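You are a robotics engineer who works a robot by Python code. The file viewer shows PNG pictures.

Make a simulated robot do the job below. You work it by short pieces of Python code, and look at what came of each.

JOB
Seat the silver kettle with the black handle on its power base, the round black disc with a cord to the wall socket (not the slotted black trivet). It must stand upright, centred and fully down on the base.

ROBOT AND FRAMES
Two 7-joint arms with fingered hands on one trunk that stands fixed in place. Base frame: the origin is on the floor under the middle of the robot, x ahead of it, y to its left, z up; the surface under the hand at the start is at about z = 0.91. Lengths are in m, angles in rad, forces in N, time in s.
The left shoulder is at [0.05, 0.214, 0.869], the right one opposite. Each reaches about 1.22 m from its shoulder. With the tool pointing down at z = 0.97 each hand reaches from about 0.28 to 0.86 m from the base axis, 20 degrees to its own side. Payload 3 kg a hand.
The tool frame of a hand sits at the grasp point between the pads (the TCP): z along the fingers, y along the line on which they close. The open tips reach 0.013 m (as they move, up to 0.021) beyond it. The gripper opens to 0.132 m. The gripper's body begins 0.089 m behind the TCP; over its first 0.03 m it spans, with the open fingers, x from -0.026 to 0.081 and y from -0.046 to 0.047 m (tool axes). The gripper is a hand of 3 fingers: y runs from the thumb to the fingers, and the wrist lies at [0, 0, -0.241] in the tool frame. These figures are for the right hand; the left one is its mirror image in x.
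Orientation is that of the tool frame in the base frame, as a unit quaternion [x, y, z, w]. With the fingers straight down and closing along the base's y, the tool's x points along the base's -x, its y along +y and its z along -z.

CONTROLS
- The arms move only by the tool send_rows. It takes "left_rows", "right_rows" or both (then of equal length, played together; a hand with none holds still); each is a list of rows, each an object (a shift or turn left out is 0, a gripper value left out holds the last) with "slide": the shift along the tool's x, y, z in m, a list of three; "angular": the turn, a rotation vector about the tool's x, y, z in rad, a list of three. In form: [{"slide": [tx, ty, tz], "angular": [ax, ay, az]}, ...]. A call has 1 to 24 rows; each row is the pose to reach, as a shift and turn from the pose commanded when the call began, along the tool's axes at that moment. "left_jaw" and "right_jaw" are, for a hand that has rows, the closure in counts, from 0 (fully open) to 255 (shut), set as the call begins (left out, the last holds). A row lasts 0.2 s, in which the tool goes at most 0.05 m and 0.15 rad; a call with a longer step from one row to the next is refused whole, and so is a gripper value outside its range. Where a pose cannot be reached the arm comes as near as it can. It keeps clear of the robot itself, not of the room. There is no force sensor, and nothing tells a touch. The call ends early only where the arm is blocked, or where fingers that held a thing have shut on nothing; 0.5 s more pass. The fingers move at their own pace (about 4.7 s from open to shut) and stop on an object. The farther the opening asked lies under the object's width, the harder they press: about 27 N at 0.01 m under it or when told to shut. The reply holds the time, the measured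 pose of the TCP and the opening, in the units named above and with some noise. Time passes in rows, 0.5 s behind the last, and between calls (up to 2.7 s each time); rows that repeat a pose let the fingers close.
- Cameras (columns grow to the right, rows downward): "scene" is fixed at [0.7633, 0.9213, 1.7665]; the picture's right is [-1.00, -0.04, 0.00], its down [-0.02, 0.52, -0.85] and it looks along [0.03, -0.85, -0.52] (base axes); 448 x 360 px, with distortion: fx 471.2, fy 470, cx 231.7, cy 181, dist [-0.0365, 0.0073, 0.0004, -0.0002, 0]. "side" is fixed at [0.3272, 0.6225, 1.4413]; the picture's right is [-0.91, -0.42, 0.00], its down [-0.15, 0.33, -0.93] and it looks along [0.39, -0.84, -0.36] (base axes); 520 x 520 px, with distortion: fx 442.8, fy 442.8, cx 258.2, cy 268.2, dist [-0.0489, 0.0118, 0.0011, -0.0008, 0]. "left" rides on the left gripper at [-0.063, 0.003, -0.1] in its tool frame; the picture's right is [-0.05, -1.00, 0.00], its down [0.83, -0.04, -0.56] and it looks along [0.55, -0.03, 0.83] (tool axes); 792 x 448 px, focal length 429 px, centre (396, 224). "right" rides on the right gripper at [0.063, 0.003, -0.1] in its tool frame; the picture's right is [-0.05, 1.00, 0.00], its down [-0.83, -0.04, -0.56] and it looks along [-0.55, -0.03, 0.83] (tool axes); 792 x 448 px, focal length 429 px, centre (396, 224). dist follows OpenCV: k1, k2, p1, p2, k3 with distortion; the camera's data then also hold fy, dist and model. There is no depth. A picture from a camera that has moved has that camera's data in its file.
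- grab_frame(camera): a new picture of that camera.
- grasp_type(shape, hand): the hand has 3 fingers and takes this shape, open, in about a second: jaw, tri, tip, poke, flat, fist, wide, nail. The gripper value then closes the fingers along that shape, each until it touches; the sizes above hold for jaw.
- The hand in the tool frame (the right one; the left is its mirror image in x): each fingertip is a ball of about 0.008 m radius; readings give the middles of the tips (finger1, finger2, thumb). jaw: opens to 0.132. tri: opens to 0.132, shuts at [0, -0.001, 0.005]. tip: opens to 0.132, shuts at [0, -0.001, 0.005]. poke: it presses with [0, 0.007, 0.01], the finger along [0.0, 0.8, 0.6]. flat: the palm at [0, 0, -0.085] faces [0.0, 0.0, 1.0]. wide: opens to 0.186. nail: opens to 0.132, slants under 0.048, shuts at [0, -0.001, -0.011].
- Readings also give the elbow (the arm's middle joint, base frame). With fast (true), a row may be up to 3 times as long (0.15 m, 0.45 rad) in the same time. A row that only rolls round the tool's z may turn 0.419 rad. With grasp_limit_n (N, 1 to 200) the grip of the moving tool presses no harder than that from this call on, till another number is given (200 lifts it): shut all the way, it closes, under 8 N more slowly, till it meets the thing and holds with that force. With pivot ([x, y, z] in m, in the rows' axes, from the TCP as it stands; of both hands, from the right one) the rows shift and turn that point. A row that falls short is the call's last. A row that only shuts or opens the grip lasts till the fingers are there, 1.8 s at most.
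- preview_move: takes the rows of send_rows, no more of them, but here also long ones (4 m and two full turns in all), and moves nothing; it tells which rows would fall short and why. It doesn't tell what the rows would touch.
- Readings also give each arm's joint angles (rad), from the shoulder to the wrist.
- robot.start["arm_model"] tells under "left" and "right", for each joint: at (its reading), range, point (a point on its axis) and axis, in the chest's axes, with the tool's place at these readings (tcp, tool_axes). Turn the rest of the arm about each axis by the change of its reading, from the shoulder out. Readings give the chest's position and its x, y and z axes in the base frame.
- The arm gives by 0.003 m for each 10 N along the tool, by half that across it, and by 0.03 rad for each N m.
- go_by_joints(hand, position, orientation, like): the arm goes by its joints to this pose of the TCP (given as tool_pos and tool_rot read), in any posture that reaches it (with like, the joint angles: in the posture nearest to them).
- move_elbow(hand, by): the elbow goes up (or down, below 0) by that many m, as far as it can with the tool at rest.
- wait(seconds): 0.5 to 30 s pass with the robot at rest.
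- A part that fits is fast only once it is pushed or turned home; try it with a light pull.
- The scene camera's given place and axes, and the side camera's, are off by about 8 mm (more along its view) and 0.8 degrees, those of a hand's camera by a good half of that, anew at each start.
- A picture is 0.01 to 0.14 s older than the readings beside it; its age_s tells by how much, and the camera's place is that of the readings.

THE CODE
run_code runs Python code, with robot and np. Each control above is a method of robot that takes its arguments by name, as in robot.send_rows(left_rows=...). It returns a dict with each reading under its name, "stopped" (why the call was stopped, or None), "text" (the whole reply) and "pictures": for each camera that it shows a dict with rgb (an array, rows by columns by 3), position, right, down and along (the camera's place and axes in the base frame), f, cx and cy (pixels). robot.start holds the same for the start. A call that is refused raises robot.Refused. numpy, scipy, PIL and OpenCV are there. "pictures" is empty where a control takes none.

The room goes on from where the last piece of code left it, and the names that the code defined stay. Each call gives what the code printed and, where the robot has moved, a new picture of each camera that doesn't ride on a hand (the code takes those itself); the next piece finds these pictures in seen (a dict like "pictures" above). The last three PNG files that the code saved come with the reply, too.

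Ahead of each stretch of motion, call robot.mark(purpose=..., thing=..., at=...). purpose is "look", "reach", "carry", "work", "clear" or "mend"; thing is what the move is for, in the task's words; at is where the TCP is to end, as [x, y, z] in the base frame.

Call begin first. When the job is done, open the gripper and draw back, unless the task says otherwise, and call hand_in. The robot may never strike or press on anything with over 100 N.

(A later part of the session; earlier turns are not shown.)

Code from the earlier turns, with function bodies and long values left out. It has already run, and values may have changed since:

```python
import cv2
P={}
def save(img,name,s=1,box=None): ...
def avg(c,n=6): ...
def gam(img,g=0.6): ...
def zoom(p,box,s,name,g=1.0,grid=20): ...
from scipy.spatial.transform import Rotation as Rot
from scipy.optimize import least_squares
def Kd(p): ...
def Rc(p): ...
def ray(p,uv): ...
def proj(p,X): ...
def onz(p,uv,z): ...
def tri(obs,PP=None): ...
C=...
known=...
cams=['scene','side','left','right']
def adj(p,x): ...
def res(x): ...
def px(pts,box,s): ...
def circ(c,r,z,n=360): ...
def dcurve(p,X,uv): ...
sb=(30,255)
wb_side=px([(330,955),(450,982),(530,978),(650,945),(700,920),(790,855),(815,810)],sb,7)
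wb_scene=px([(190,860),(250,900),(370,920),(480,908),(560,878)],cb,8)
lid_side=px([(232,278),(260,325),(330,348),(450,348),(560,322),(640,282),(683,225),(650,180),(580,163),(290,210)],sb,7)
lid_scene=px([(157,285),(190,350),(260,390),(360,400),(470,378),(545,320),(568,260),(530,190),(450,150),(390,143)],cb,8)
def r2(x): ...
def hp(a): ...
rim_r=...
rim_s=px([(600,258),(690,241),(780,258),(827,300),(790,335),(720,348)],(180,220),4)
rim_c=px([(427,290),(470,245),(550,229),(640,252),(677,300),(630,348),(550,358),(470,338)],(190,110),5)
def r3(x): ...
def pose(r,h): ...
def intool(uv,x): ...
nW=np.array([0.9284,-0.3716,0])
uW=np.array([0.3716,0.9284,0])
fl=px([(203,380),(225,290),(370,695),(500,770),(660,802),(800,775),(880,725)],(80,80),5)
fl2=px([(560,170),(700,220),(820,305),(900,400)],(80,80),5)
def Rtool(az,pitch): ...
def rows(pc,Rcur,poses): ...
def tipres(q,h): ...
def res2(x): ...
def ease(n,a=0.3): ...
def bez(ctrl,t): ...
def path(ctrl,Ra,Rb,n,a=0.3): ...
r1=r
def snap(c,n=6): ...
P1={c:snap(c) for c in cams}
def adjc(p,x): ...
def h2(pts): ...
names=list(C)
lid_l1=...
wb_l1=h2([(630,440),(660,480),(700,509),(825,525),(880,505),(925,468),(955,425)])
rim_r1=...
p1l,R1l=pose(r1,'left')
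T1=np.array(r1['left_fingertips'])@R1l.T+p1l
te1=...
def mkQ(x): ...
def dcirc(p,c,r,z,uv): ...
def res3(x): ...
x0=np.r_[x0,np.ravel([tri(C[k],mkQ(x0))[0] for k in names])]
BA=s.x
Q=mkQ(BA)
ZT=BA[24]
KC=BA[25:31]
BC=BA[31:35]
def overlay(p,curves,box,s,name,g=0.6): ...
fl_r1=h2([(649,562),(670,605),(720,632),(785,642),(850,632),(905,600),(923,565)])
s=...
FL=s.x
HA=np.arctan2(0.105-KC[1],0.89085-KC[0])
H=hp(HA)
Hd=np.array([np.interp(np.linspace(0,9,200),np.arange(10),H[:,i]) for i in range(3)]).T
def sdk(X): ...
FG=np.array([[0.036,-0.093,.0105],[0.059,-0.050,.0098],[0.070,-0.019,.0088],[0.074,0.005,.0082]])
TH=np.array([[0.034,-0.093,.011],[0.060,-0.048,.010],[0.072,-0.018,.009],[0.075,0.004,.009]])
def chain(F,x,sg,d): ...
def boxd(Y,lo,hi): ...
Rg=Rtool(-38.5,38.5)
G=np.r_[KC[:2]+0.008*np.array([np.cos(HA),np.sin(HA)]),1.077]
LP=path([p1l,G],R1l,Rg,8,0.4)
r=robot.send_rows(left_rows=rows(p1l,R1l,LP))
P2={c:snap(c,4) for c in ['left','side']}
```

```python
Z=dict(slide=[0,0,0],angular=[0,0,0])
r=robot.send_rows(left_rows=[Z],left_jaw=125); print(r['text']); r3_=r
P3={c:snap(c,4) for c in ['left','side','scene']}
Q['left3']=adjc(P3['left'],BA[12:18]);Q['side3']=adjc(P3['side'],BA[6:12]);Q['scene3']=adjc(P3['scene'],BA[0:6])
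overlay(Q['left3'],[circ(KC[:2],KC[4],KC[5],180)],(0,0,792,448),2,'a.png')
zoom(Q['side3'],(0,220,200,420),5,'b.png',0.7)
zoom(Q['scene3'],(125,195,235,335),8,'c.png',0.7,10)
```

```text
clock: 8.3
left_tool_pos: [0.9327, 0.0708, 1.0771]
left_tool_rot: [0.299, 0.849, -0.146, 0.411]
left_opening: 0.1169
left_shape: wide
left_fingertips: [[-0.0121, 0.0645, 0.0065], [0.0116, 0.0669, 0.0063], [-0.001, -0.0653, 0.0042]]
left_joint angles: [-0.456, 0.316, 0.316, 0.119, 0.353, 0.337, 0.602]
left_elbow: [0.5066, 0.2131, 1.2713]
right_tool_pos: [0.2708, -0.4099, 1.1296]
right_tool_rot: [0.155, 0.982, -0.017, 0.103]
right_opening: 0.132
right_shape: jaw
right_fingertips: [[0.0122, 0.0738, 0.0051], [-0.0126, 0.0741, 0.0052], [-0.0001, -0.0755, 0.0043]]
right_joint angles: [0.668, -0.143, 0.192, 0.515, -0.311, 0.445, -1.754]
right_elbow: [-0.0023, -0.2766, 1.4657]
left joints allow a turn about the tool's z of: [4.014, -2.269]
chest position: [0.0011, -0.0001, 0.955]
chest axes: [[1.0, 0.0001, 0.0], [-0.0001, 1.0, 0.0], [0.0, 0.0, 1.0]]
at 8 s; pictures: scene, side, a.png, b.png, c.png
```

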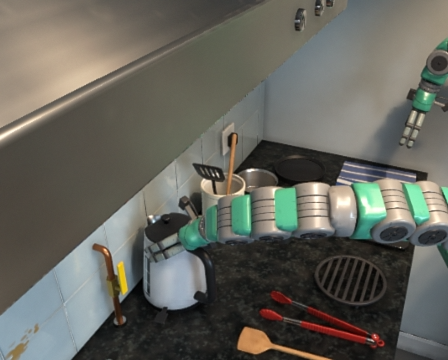

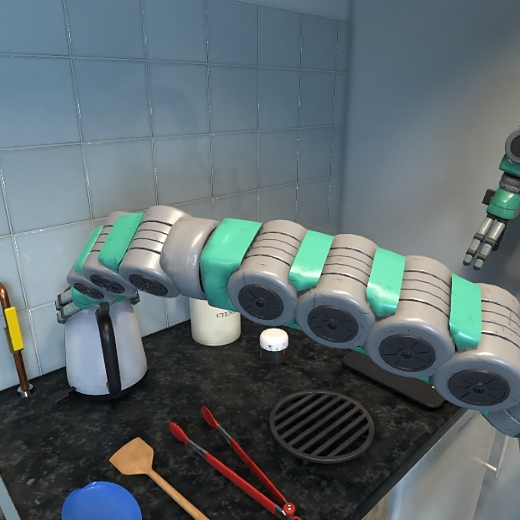

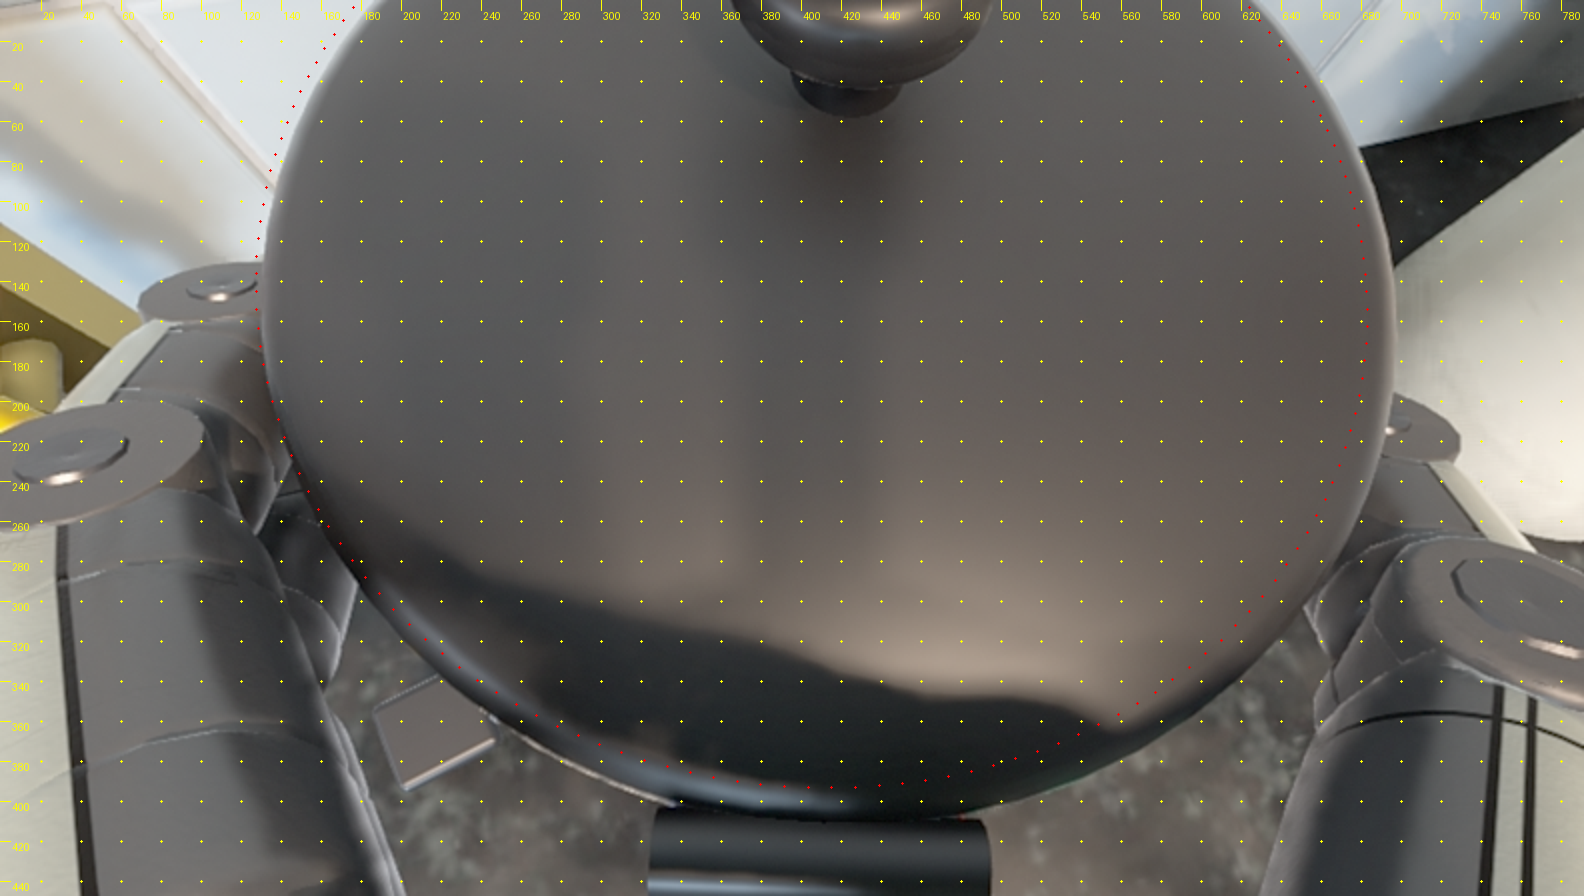

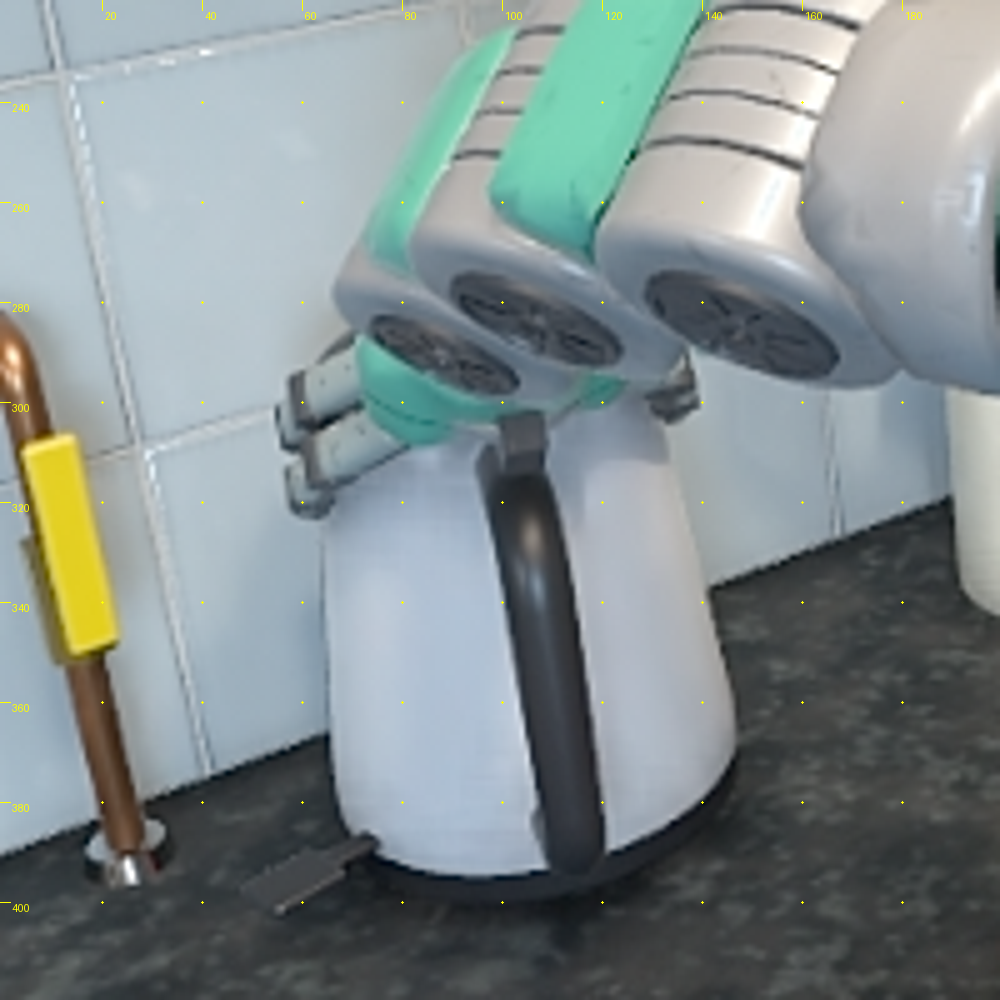

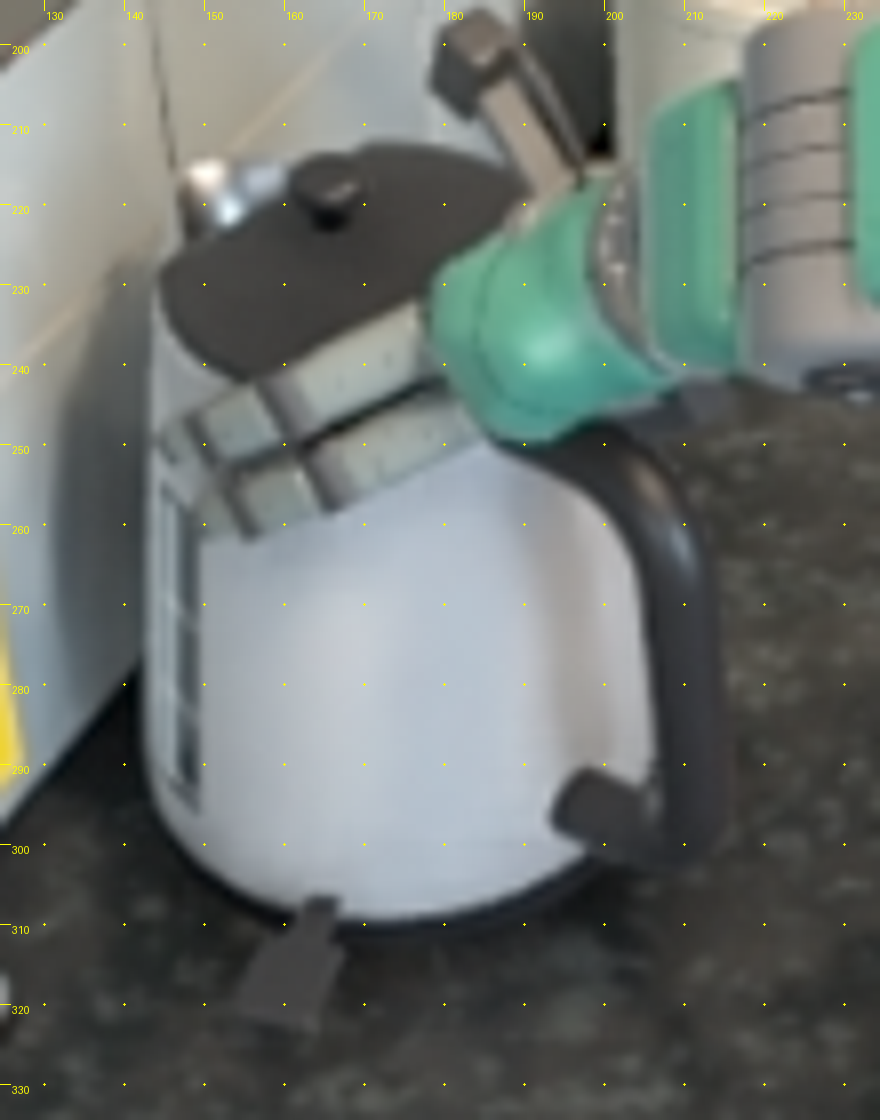

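```python
p3,R3=pose(r3_,'left')
Re=Rtool(-62,38.5); GE=np.r_[BC[:2]-0.008*np.array([np.cos(np.radians(-62)),np.sin(np.radians(-62))]),1.077+0.016]
robot.mark(purpose='carry',thing='silver kettle',at=GE.tolist())
LP=path([p3,p3+[0,0,0.024]],R3,R3,5,0.5)
r=robot.send_rows(left_rows=rows(p3,R3,LP)); print(r['text']); r4=r
def snaps(tag,cs,n=4):
    for c in cs:
        i=cams.index(c); Q[c+tag]=adjc(snap(c,n),BA[6*i:6*i+6])
snaps('4',['left','side','scene'])
zoom(Q['left4'],(0,0,792,448),2,'a.png',0.6)
zoom(Q['side4'],(0,220,200,420),5,'b.png',0.7)
zoom(Q['scene4'],(125,195,235,335),8,'c.png',0.7,10)
```

```text
clock: 9.8
left_tool_pos: [0.932, 0.0704, 1.0999]
left_tool_rot: [0.299, 0.849, -0.145, 0.41]
left_opening: 0.116
left_shape: wide
left_fingertips: [[-0.012, 0.0646, 0.0053], [0.0116, 0.0669, 0.0063], [0.0005, -0.0665, 0.0055]]
left_joint angles: [-0.48, 0.319, 0.321, 0.094, 0.326, 0.363, 0.648]
left_elbow: [0.5081, 0.2067, 1.2746]
right_tool_pos: [0.2709, -0.4099, 1.1295]
right_tool_rot: [0.155, 0.982, -0.017, 0.103]
right_opening: 0.132
right_shape: jaw
right_fingertips: [[0.0122, 0.0738, 0.0051], [-0.0126, 0.0741, 0.0052], [-0.0001, -0.0755, 0.0043]]
right_joint angles: [0.668, -0.143, 0.192, 0.515, -0.311, 0.445, -1.754]
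right_elbow: [-0.0023, -0.2766, 1.4657]
left joints allow a turn about the tool's z of: [3.665, -2.269]
chest position: [0.0012, -0.0001, 0.955]
chest axes: [[1.0, 0.0, -0.0002], [0.0, 1.0, 0.0], [0.0002, 0.0, 1.0]]
at 10 s; pictures: scene, side, a.png, b.png, c.png
```

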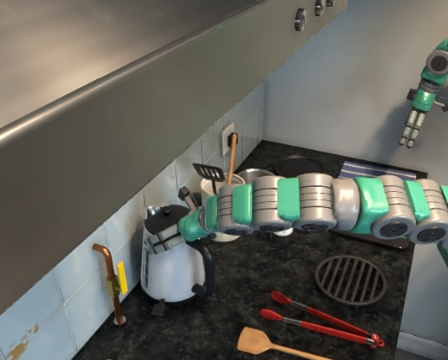

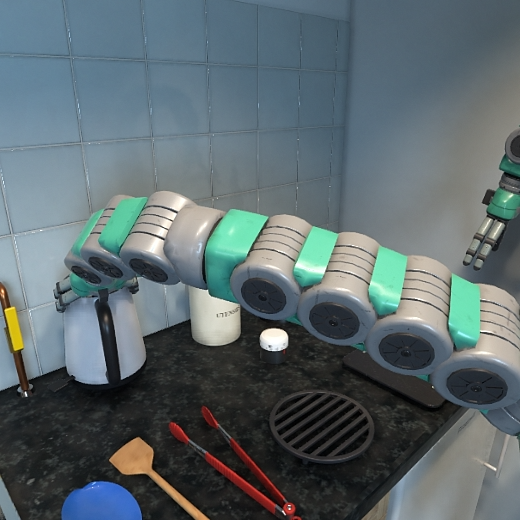

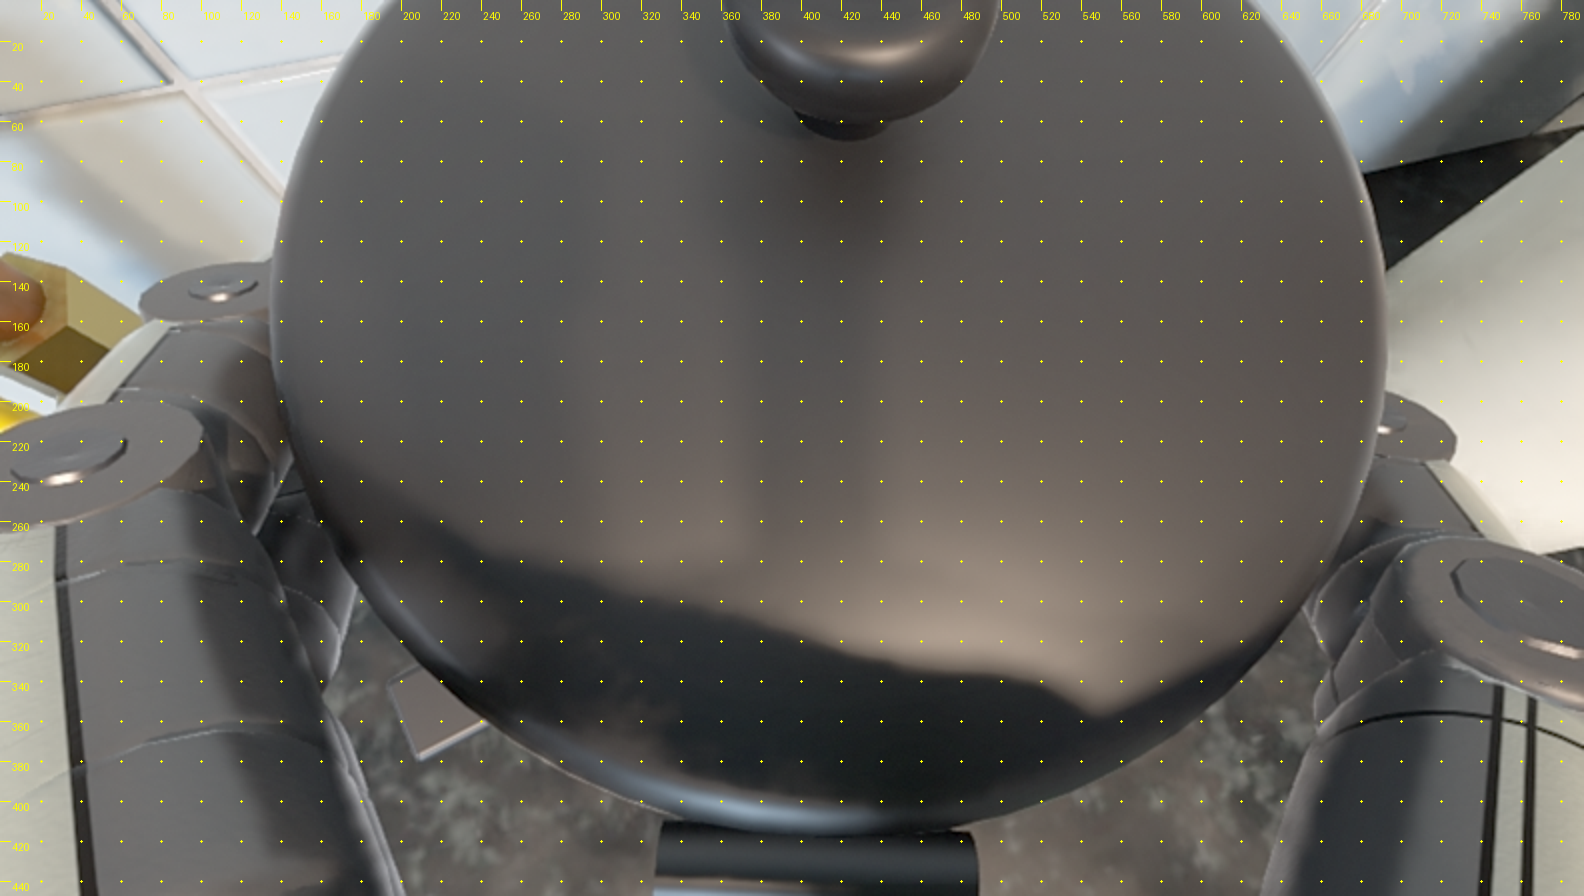

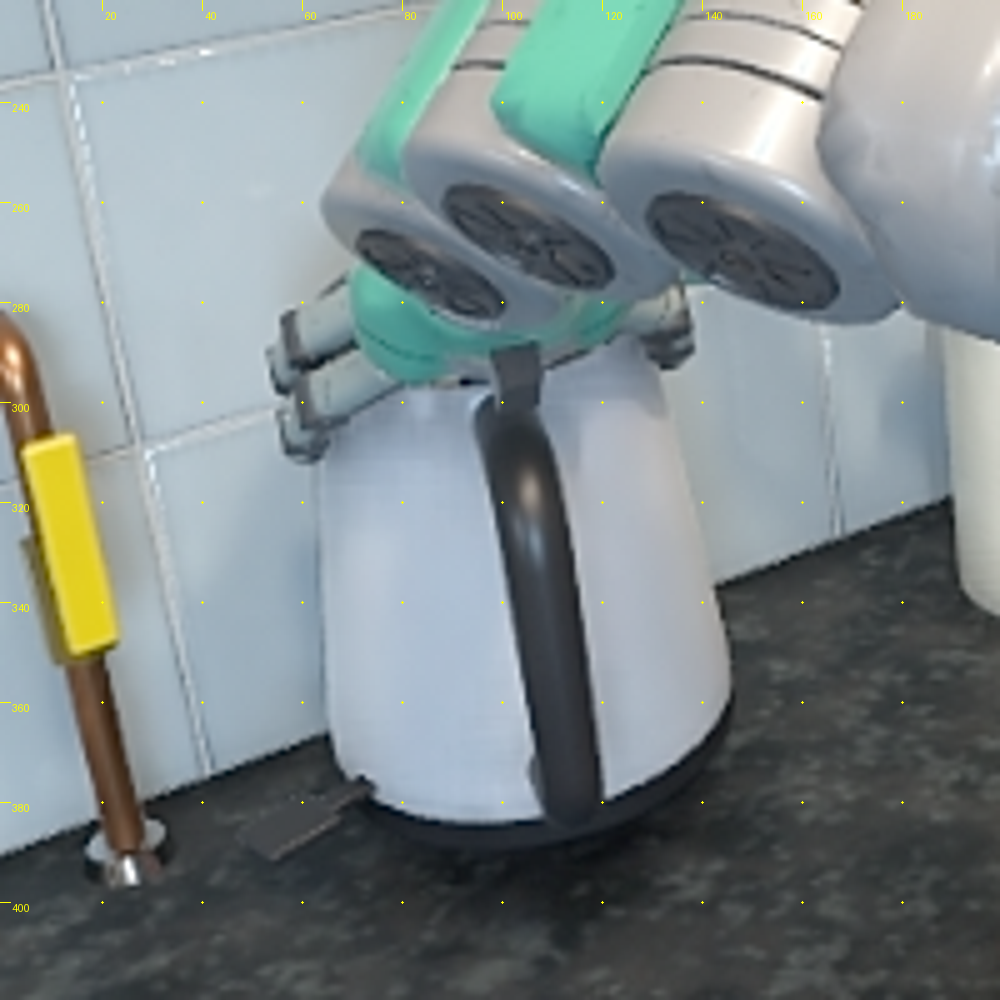

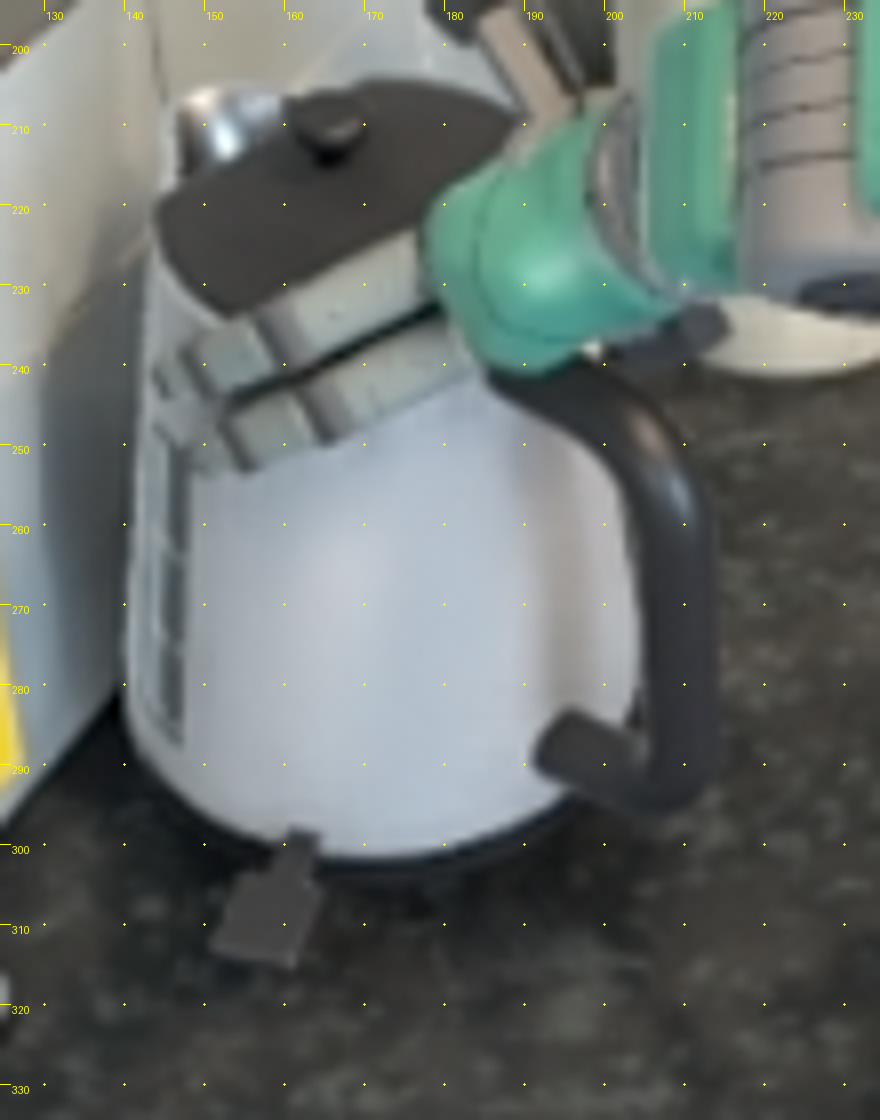

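```python
snaps('4b',['left'])
def shift(a,b,box):
    A=a['rgb'][box[1]:box[3],box[0]:box[2]].mean(2).astype(np.float32); m=25
    y0=max(box[1]-m,0);x0=max(box[0]-m,0)
    B=b['rgb'][y0:box[3]+m,x0:box[2]+m].mean(2).astype(np.float32)
    M=cv2.matchTemplate(B,A,cv2.TM_CCOEFF_NORMED); M2=cv2.resize(M,None,fx=10,fy=10,interpolation=cv2.INTER_CUBIC); _,v,_,l=cv2.minMaxLoc(M2)
    return round((l[0]+.5)/10-.5+x0-box[0],1),round((l[1]+.5)/10-.5+y0-box[1],1),round(v,2)
boxes=[(370,5,490,75),(315,400,345,435),(470,400,500,435),(195,355,235,385),(670,100,700,190),(130,100,150,125)]
print([shift(Q['left4'],Q['left4b'],b) for b in boxes]); print([shift(Q['left4'],Q['left3'],b) for b in boxes])
p4,R4=pose(r4,'left')
Re=Rtool(-62,40.5)
HOV=GE+[0,0,0.045]
def NU(n,u,z): return n*nW+u*uW+np.array([0,0,z])
ctrl=[p4,NU(0.78,0.43,1.20),NU(0.58,0.44,1.22),NU(0.60,0.15,1.225),NU(0.62,-0.10,1.25),NU(0.70,-0.27,1.27),HOV+[0,0,0.10],HOV]
CP=path(ctrl,R4,Re,24,0.3)
prev=p4
for p,R in CP:
    print((p@nW).round(3),(p@uW).round(3),'bottom',(p[2]-0.169).round(3),'step',np.linalg.norm(p-prev).round(3),'crock',(np.linalg.norm(p[:2]-[0.831,-0.19])-0.15).round(3),'panhandle',min(np.linalg.norm(p[:2]-(np.array([0.535,-0.275])*(1-t)+t*np.array([0.70,-0.345]))) for t in np.linspace(0,1,20)).round(3)); prev=p
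print(robot.preview_move(left_rows=rows(p4,R4,CP))['text'])
```

```text
[(-0.1, 0.0, 1.0), (-0.1, -0.1, 1.0), (0.1, 0.1, 1.0), (-0.3, 0.2, 1.0), (0.0, 0.2, 1.0), (0.2, -0.5, 1.0)]
[(6.6, -5.3, 0.28), (-2.6, -6.4, 0.69), (5.6, -6.8, 0.96), (-7.6, 15.2, 0.94), (3.5, -1.5, 0.98), (-4.5, -1.5, 1.0)]
0.837 0.412 bottom 0.934 step 0.004 crock 0.13 panhandle 0.476
0.831 0.414 bottom 0.943 step 0.011 crock 0.132 panhandle 0.477
0.818 0.416 bottom 0.957 step 0.019 crock 0.135 panhandle 0.478
0.797 0.417 bottom 0.974 step 0.026 crock 0.138 panhandle 0.477
0.769 0.412 bottom 0.992 step 0.034 crock 0.139 panhandle 0.472
0.735 0.397 bottom 1.01 step 0.042 crock 0.135 panhandle 0.456
0.7 0.366 bottom 1.025 step 0.049 crock 0.123 panhandle 0.424
0.673 0.32 bottom 1.037 step 0.054 crock 0.103 panhandle 0.378
0.654 0.27 bottom 1.046 step 0.054 crock 0.083 panhandle 0.328
0.643 0.217 bottom 1.052 step 0.054 crock 0.066 panhandle 0.274
0.638 0.163 bottom 1.058 step 0.054 crock 0.057 panhandle 0.22
0.636 0.109 bottom 1.063 step 0.054 crock 0.057 panhandle 0.166
0.638 0.055 bottom 1.067 step 0.054 crock 0.069 panhandle 0.112
0.643 0.0 bottom 1.07 step 0.054 crock 0.089 panhandle 0.058
0.65 -0.053 bottom 1.073 step 0.054 crock 0.117 panhandle 0.006
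0.661 -0.107 bottom 1.074 step 0.054 crock 0.15 panhandle 0.049
0.674 -0.159 bottom 1.072 step 0.054 crock 0.187 panhandle 0.101
0.69 -0.206 bottom 1.067 step 0.049 crock 0.221 panhandle 0.147
0.705 -0.241 bottom 1.053 step 0.041 crock 0.248 panhandle 0.183
0.717 -0.261 bottom 1.028 step 0.033 crock 0.263 panhandle 0.202
0.722 -0.266 bottom 1.003 step 0.026 crock 0.266 panhandle 0.207
0.723 -0.266 bottom 0.984 step 0.019 crock 0.266 panhandle 0.207
0.724 -0.266 bottom 0.973 step 0.011 crock 0.266 panhandle 0.207
0.724 -0.266 bottom 0.969 step 0.004 crock 0.266 panhandle 0.207
every row is in reach
left fingertips at the last pose, as now bent (base frame): [[0.638, -0.497, 1.142], [0.632, -0.483, 1.124], [0.518, -0.552, 1.133]]
at 10 s; pictures: scene, side
```

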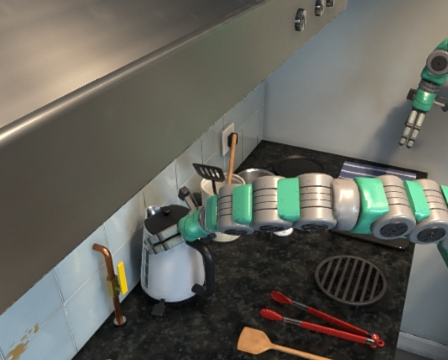

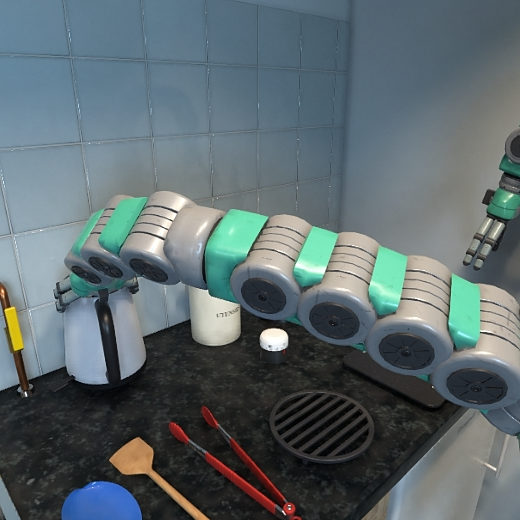

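```python
AZ=-57; Re=Rtool(AZ,38.5); dE=np.array([np.cos(np.radians(AZ)),np.sin(np.radians(AZ))])
GE=np.r_[BC[:2]-0.010*dE,1.077+0.017]; HOV=GE+[0,0,0.032]
robot.mark(purpose='carry',thing='silver kettle',at=GE.tolist())
ctrl=[p4,NU(0.78,0.43,1.20),NU(0.58,0.44,1.22),NU(0.60,0.15,1.22),NU(0.62,-0.10,1.24),NU(0.70,-0.27,1.26),HOV+[0,0,0.10],HOV]
CP=path(ctrl,R4,Re,24,0.21)
print(np.linalg.norm(np.diff([p for p,_ in CP],axis=0),axis=1).max(),[(round(p@uW,2),round(p[2]-.169,3)) for p,_ in CP[12:]])
r=robot.send_rows(left_rows=rows(p4,R4,CP)); print(r['text']); r5=r
snaps('5',cams)
print([shift(Q['left4'],Q['left5'],b) for b in boxes])
zoom(Q['left5'],(0,0,792,448),2,'a.png',0.6)
zoom(Q['side5'],(290,170,420,330),7,'b.png',0.6,10)
zoom(Q['right5'],(270,205,530,448),5,'c.png',0.6,20)
```

```text
0.04821728256118546 [(np.float64(0.06), np.float64(1.06)), (np.float64(0.01), np.float64(1.062)), (np.float64(-0.04), np.float64(1.064)), (np.float64(-0.08), np.float64(1.065)), (np.float64(-0.13), np.float64(1.064)), (np.float64(-0.18), np.float64(1.061)), (np.float64(-0.22), np.float64(1.052)), (np.float64(-0.25), np.float64(1.03)), (np.float64(-0.26), np.float64(1.0)), (np.float64(-0.27), np.float64(0.976)), (np.float64(-0.27), np.float64(0.962)), (np.float64(-0.27), np.float64(0.957))]
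clock: 15.1
left_tool_pos: [0.5721, -0.5167, 1.1228]
left_tool_rot: [0.431, 0.791, -0.207, 0.382]
left_opening: 0.1153
left_shape: wide
left_fingertips: [[-0.0122, 0.0634, 0.005], [0.0119, 0.0662, 0.0051], [0.0005, -0.0665, 0.0055]]
left_joint angles: [-0.574, 0.262, -0.239, 0.18, 0.415, 0.227, 1.464]
left_elbow: [0.3011, -0.1276, 1.3218]
right_tool_pos: [0.2707, -0.4101, 1.1294]
right_tool_rot: [0.155, 0.982, -0.016, 0.104]
right_opening: 0.132
right_shape: jaw
right_fingertips: [[0.0122, 0.0738, 0.0051], [-0.0126, 0.0741, 0.0052], [-0.0001, -0.0755, 0.0043]]
right_joint angles: [0.668, -0.143, 0.192, 0.515, -0.311, 0.445, -1.754]
right_elbow: [-0.0023, -0.2766, 1.4657]
left joints allow a turn about the tool's z of: [4.712, -1.396]
chest position: [0.0012, -0.0002, 0.955]
chest axes: [[1.0, 0.0, -0.0001], [0.0, 1.0, 0.0001], [0.0001, -0.0001, 1.0]]
[(-8.6, 25.4, 0.58), (2.4, 4.6, 0.71), (-9.9, 5.4, 0.89), (-17.7, -10.1, 0.41), (-2.5, -6.2, 0.48), (10.4, -3.3, 0.99)]
at 15 s; pictures: scene, side, a.png, b.png, c.png
```

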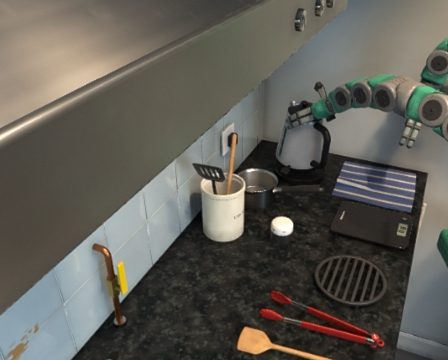

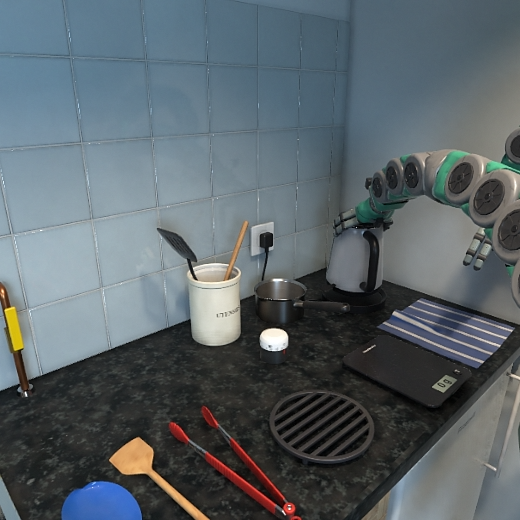

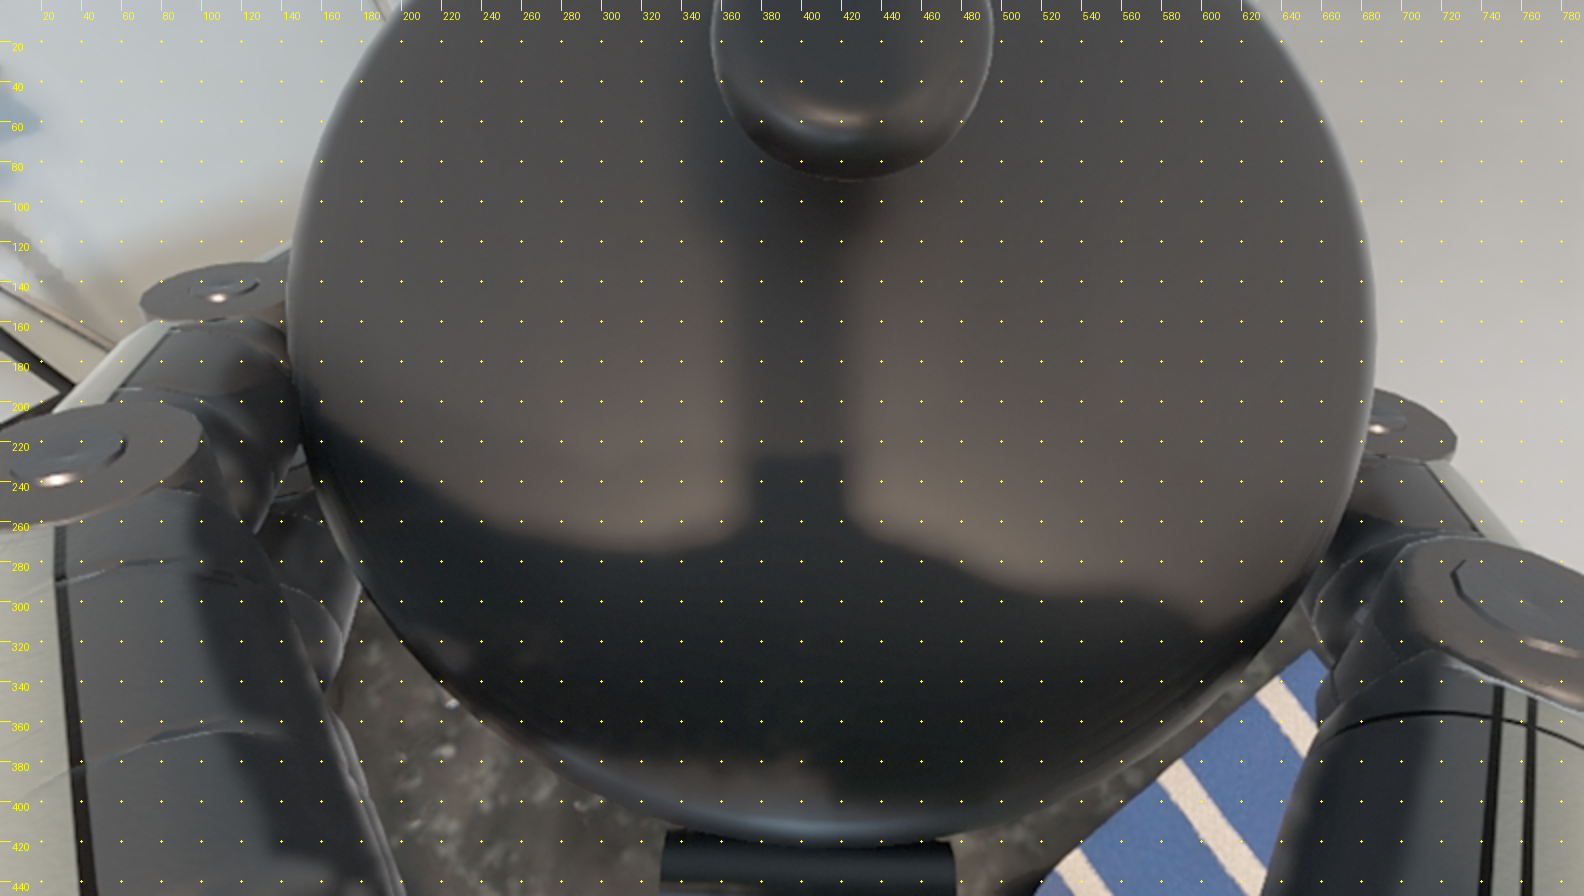

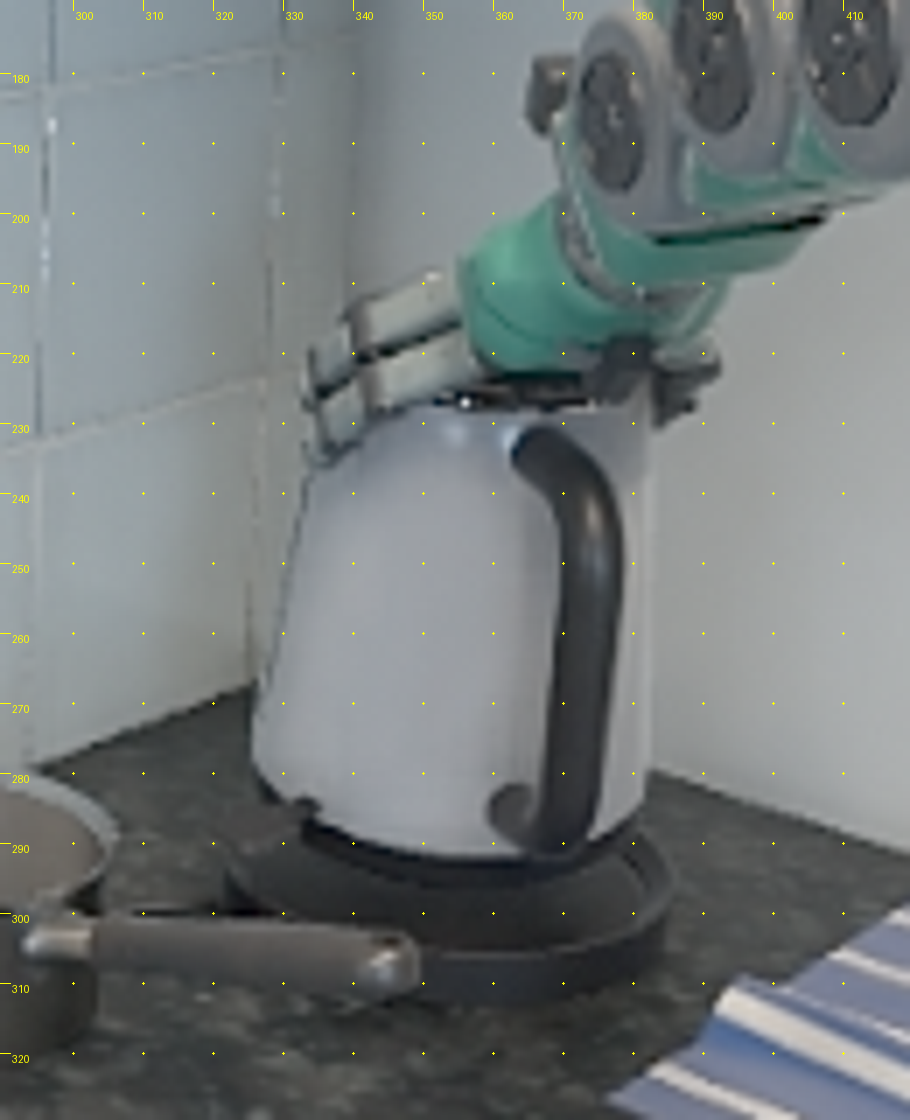

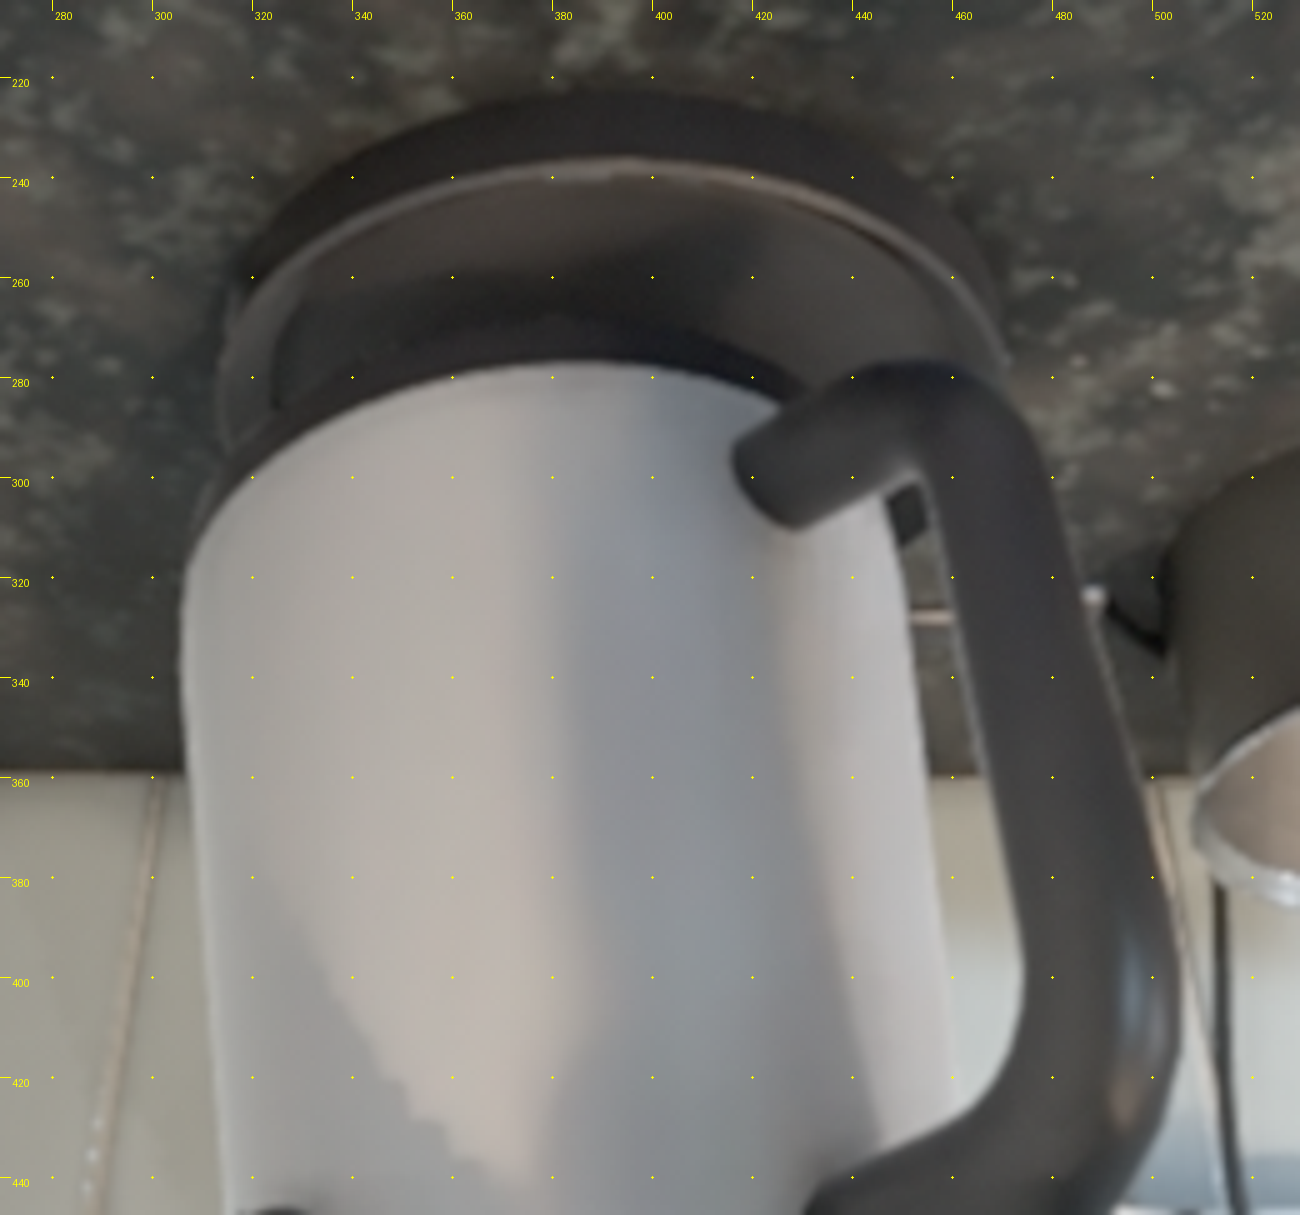

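```python
# kettle frame: origin at the foot's centre; heights from the start fit
HW=KC[3]-ZT; HL=KC[5]-ZT
def kR(x): return Rot.from_rotvec([x[3],x[4],0]).as_matrix()
def kcirc(x,r,h,n=181): return circ([0,0],r,h,n)@kR(x).T+x[:3]
def silres(p,x,uvs):
    out=[];R=kR(x)
    for uv in uvs:
        o,v=ray(p,uv); o=R.T@(o-x[:3]); v=R.T@v; t0=-(o[:2]@v[:2])/(v[:2]@v[:2]); t=t0+np.linspace(-.05,.05,401); X=o+t[:,None]*v
        out.append((np.linalg.norm(X[:,:2],axis=1)-(0.0600+0.115*(1.104-ZT-X[:,2]))).min()/t0*p['f'])
    return np.array(out)
rb=(270,205); s5=(290,170)
wb_r5=px([(195,545),(240,480),(320,422),(420,380),(500,364),(580,359),(660,365),(730,383),(775,402)],rb,5)
si_r5=px([(181,660),(190,800),(205,980),(222,1180),(905,600),(920,740),(935,900),(950,1080)],rb,5)
wb_s5=px([(262,782),(340,830),(400,848),(480,857),(600,838),(635,812)],s5,7)
si_s5=px([(257,710),(277,600),(298,495),(651,470),(651,600),(651,740)],s5,7)
lid_l5=h2([(388,5),(335,100),(300,195),(286,300),(305,470),(360,590),(440,685),(540,765),(660,825),(810,846),(960,838),(1100,782),(1230,680),(1330,545),(1376,340),(1355,180),(1310,80),(1252,5)])
lid_l3=h2([(372,5),(312,100),(275,195),(261,310),(290,460),(355,580),(440,672),(560,750),(680,802),(820,822),(970,814),(1100,770),(1230,685),(1330,570),(1396,340),(1370,180),(1325,80),(1265,5)])
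s=least_squares(lambda x:dcurve(Q['left3'],kcirc(np.r_[x,0,0],KC[4],HL),lid_l3),np.r_[KC[:2],ZT],x_scale=.01); print('at grasp',s.x,s.fun.round(1)); off3=s.x
def fk(x,w=0.2):
    return np.r_[dcurve(Q['right5'],kcirc(x,KC[2],HW),wb_r5),silres(Q['right5'],x,si_r5),dcurve(Q['side5'],kcirc(x,KC[2],HW),wb_s5),silres(Q['side5'],x,si_s5),w*dcurve(Q['left5'],kcirc(x,KC[4],HL),lid_l5)]
for w in (0,0.2,0.05):
    s=least_squares(fk,np.r_[BC[:2],0.95,0,0],x_scale=.01,args=(w,)); K5=s.x; up=kR(K5)[:,2]
    print(w,K5,'tilt fwd',np.degrees(up[:2]@dE),'side',np.degrees(up[:2]@[-dE[1],dE[0]]),s.fun.round(1))
print('base shift in right cam',shift(Q['right1'],Q['right5'],(225,175,250,200)),shift(Q['right1'],Q['right5'],(480,175,505,200)),proj(Q['right1'],np.r_[BC[:2],BC[3]]),proj(Q['right5'],np.r_[BC[:2],BC[3]]))
cv=[kcirc(K5,KC[2],HW,70),kcirc(K5,KC[4],HL,60),circ(BC[:2],BC[2],BC[3],70),kcirc(K5,0.078,0,70)]
overlay(Q['right5'],cv,(270,205,530,448),5,'a.png');overlay(Q['side5'],cv,(290,170,420,330),7,'b.png');overlay(Q['scene5'],cv,(250,80,360,200),9,'c.png')
```

```text
at grasp [0.9356 0.0655 0.9111] [ 0.2  1.4  0.3 -0.5 -0.5 -0.3 -0.1  1.3 -1.2 -0.1 -1.4  0.1  1.4  0.8
  0.9  0.1 -1.8 -0.9]
0 [ 0.5857 -0.5431  0.9533 -0.1154 -0.0448] tilt fwd -6.924211916572343 side 1.442841470677902 [ 0.4  0.2  0.2 -0.3 -0.2 -0.1 -0.1  0.3  0.6 -0.1  0.1 -0.3 -0.7 -0.2
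  0.  -0.1 -0.6 -0.3  0.3  0.2  0.  -0.5 -0.4 -0.5 -0.2 -0.2  0.2  0.2
  0.3  0.   0.   0.   0.   0.  -0.  -0.  -0.  -0.  -0.  -0.  -0.  -0.
 -0.  -0.  -0.  -0.  -0. ]
0.2 [ 0.5866 -0.543   0.9556 -0.1229 -0.0798] tilt fwd -8.363764322316342 side -0.00015246213189282443 [-0.1 -0.2  0.1 -0.1 -0.  -0.  -0.2  0.   0.2 -0.2 -0.3 -1.  -1.8 -0.5
 -0.3 -0.4 -0.9 -1.  -0.5 -0.3 -0.2 -0.4 -0.4 -0.7  0.2  0.8 -1.2 -0.5
  0.2 -0.4  0.2  0.2  0.3 -0.1 -0.2  0.2  0.1 -0.4  0.3 -0.2  0.1  0.3
 -0.4 -0.5 -0.8 -0.7 -0.2]
0.05 [ 0.5871 -0.5437  0.9547 -0.1272 -0.0745] tilt fwd -8.406364851849306 side 0.3864435197076185 [ 0.  -0.1  0.1 -0.1  0.1  0.1 -0.   0.2  0.3 -0.3 -0.1 -0.6 -1.2 -0.1
 -0.1 -0.4 -1.1 -0.6 -0.1  0.   0.1 -0.4 -0.5 -0.8 -0.   0.4 -0.8 -0.2
  0.4 -0.   0.2  0.2  0.2  0.1  0.   0.1 -0.  -0.2 -0.1 -0.4 -0.3 -0.3
 -0.6 -0.5 -0.6 -0.5 -0.3]
base shift in right cam (-0.3, -0.1, 1.0) (-0.1, 0.2, 1.0) [[392.1576 289.5888]] [[390.809  290.0343]]
at 15 s; pictures: a.png, b.png, c.png
```

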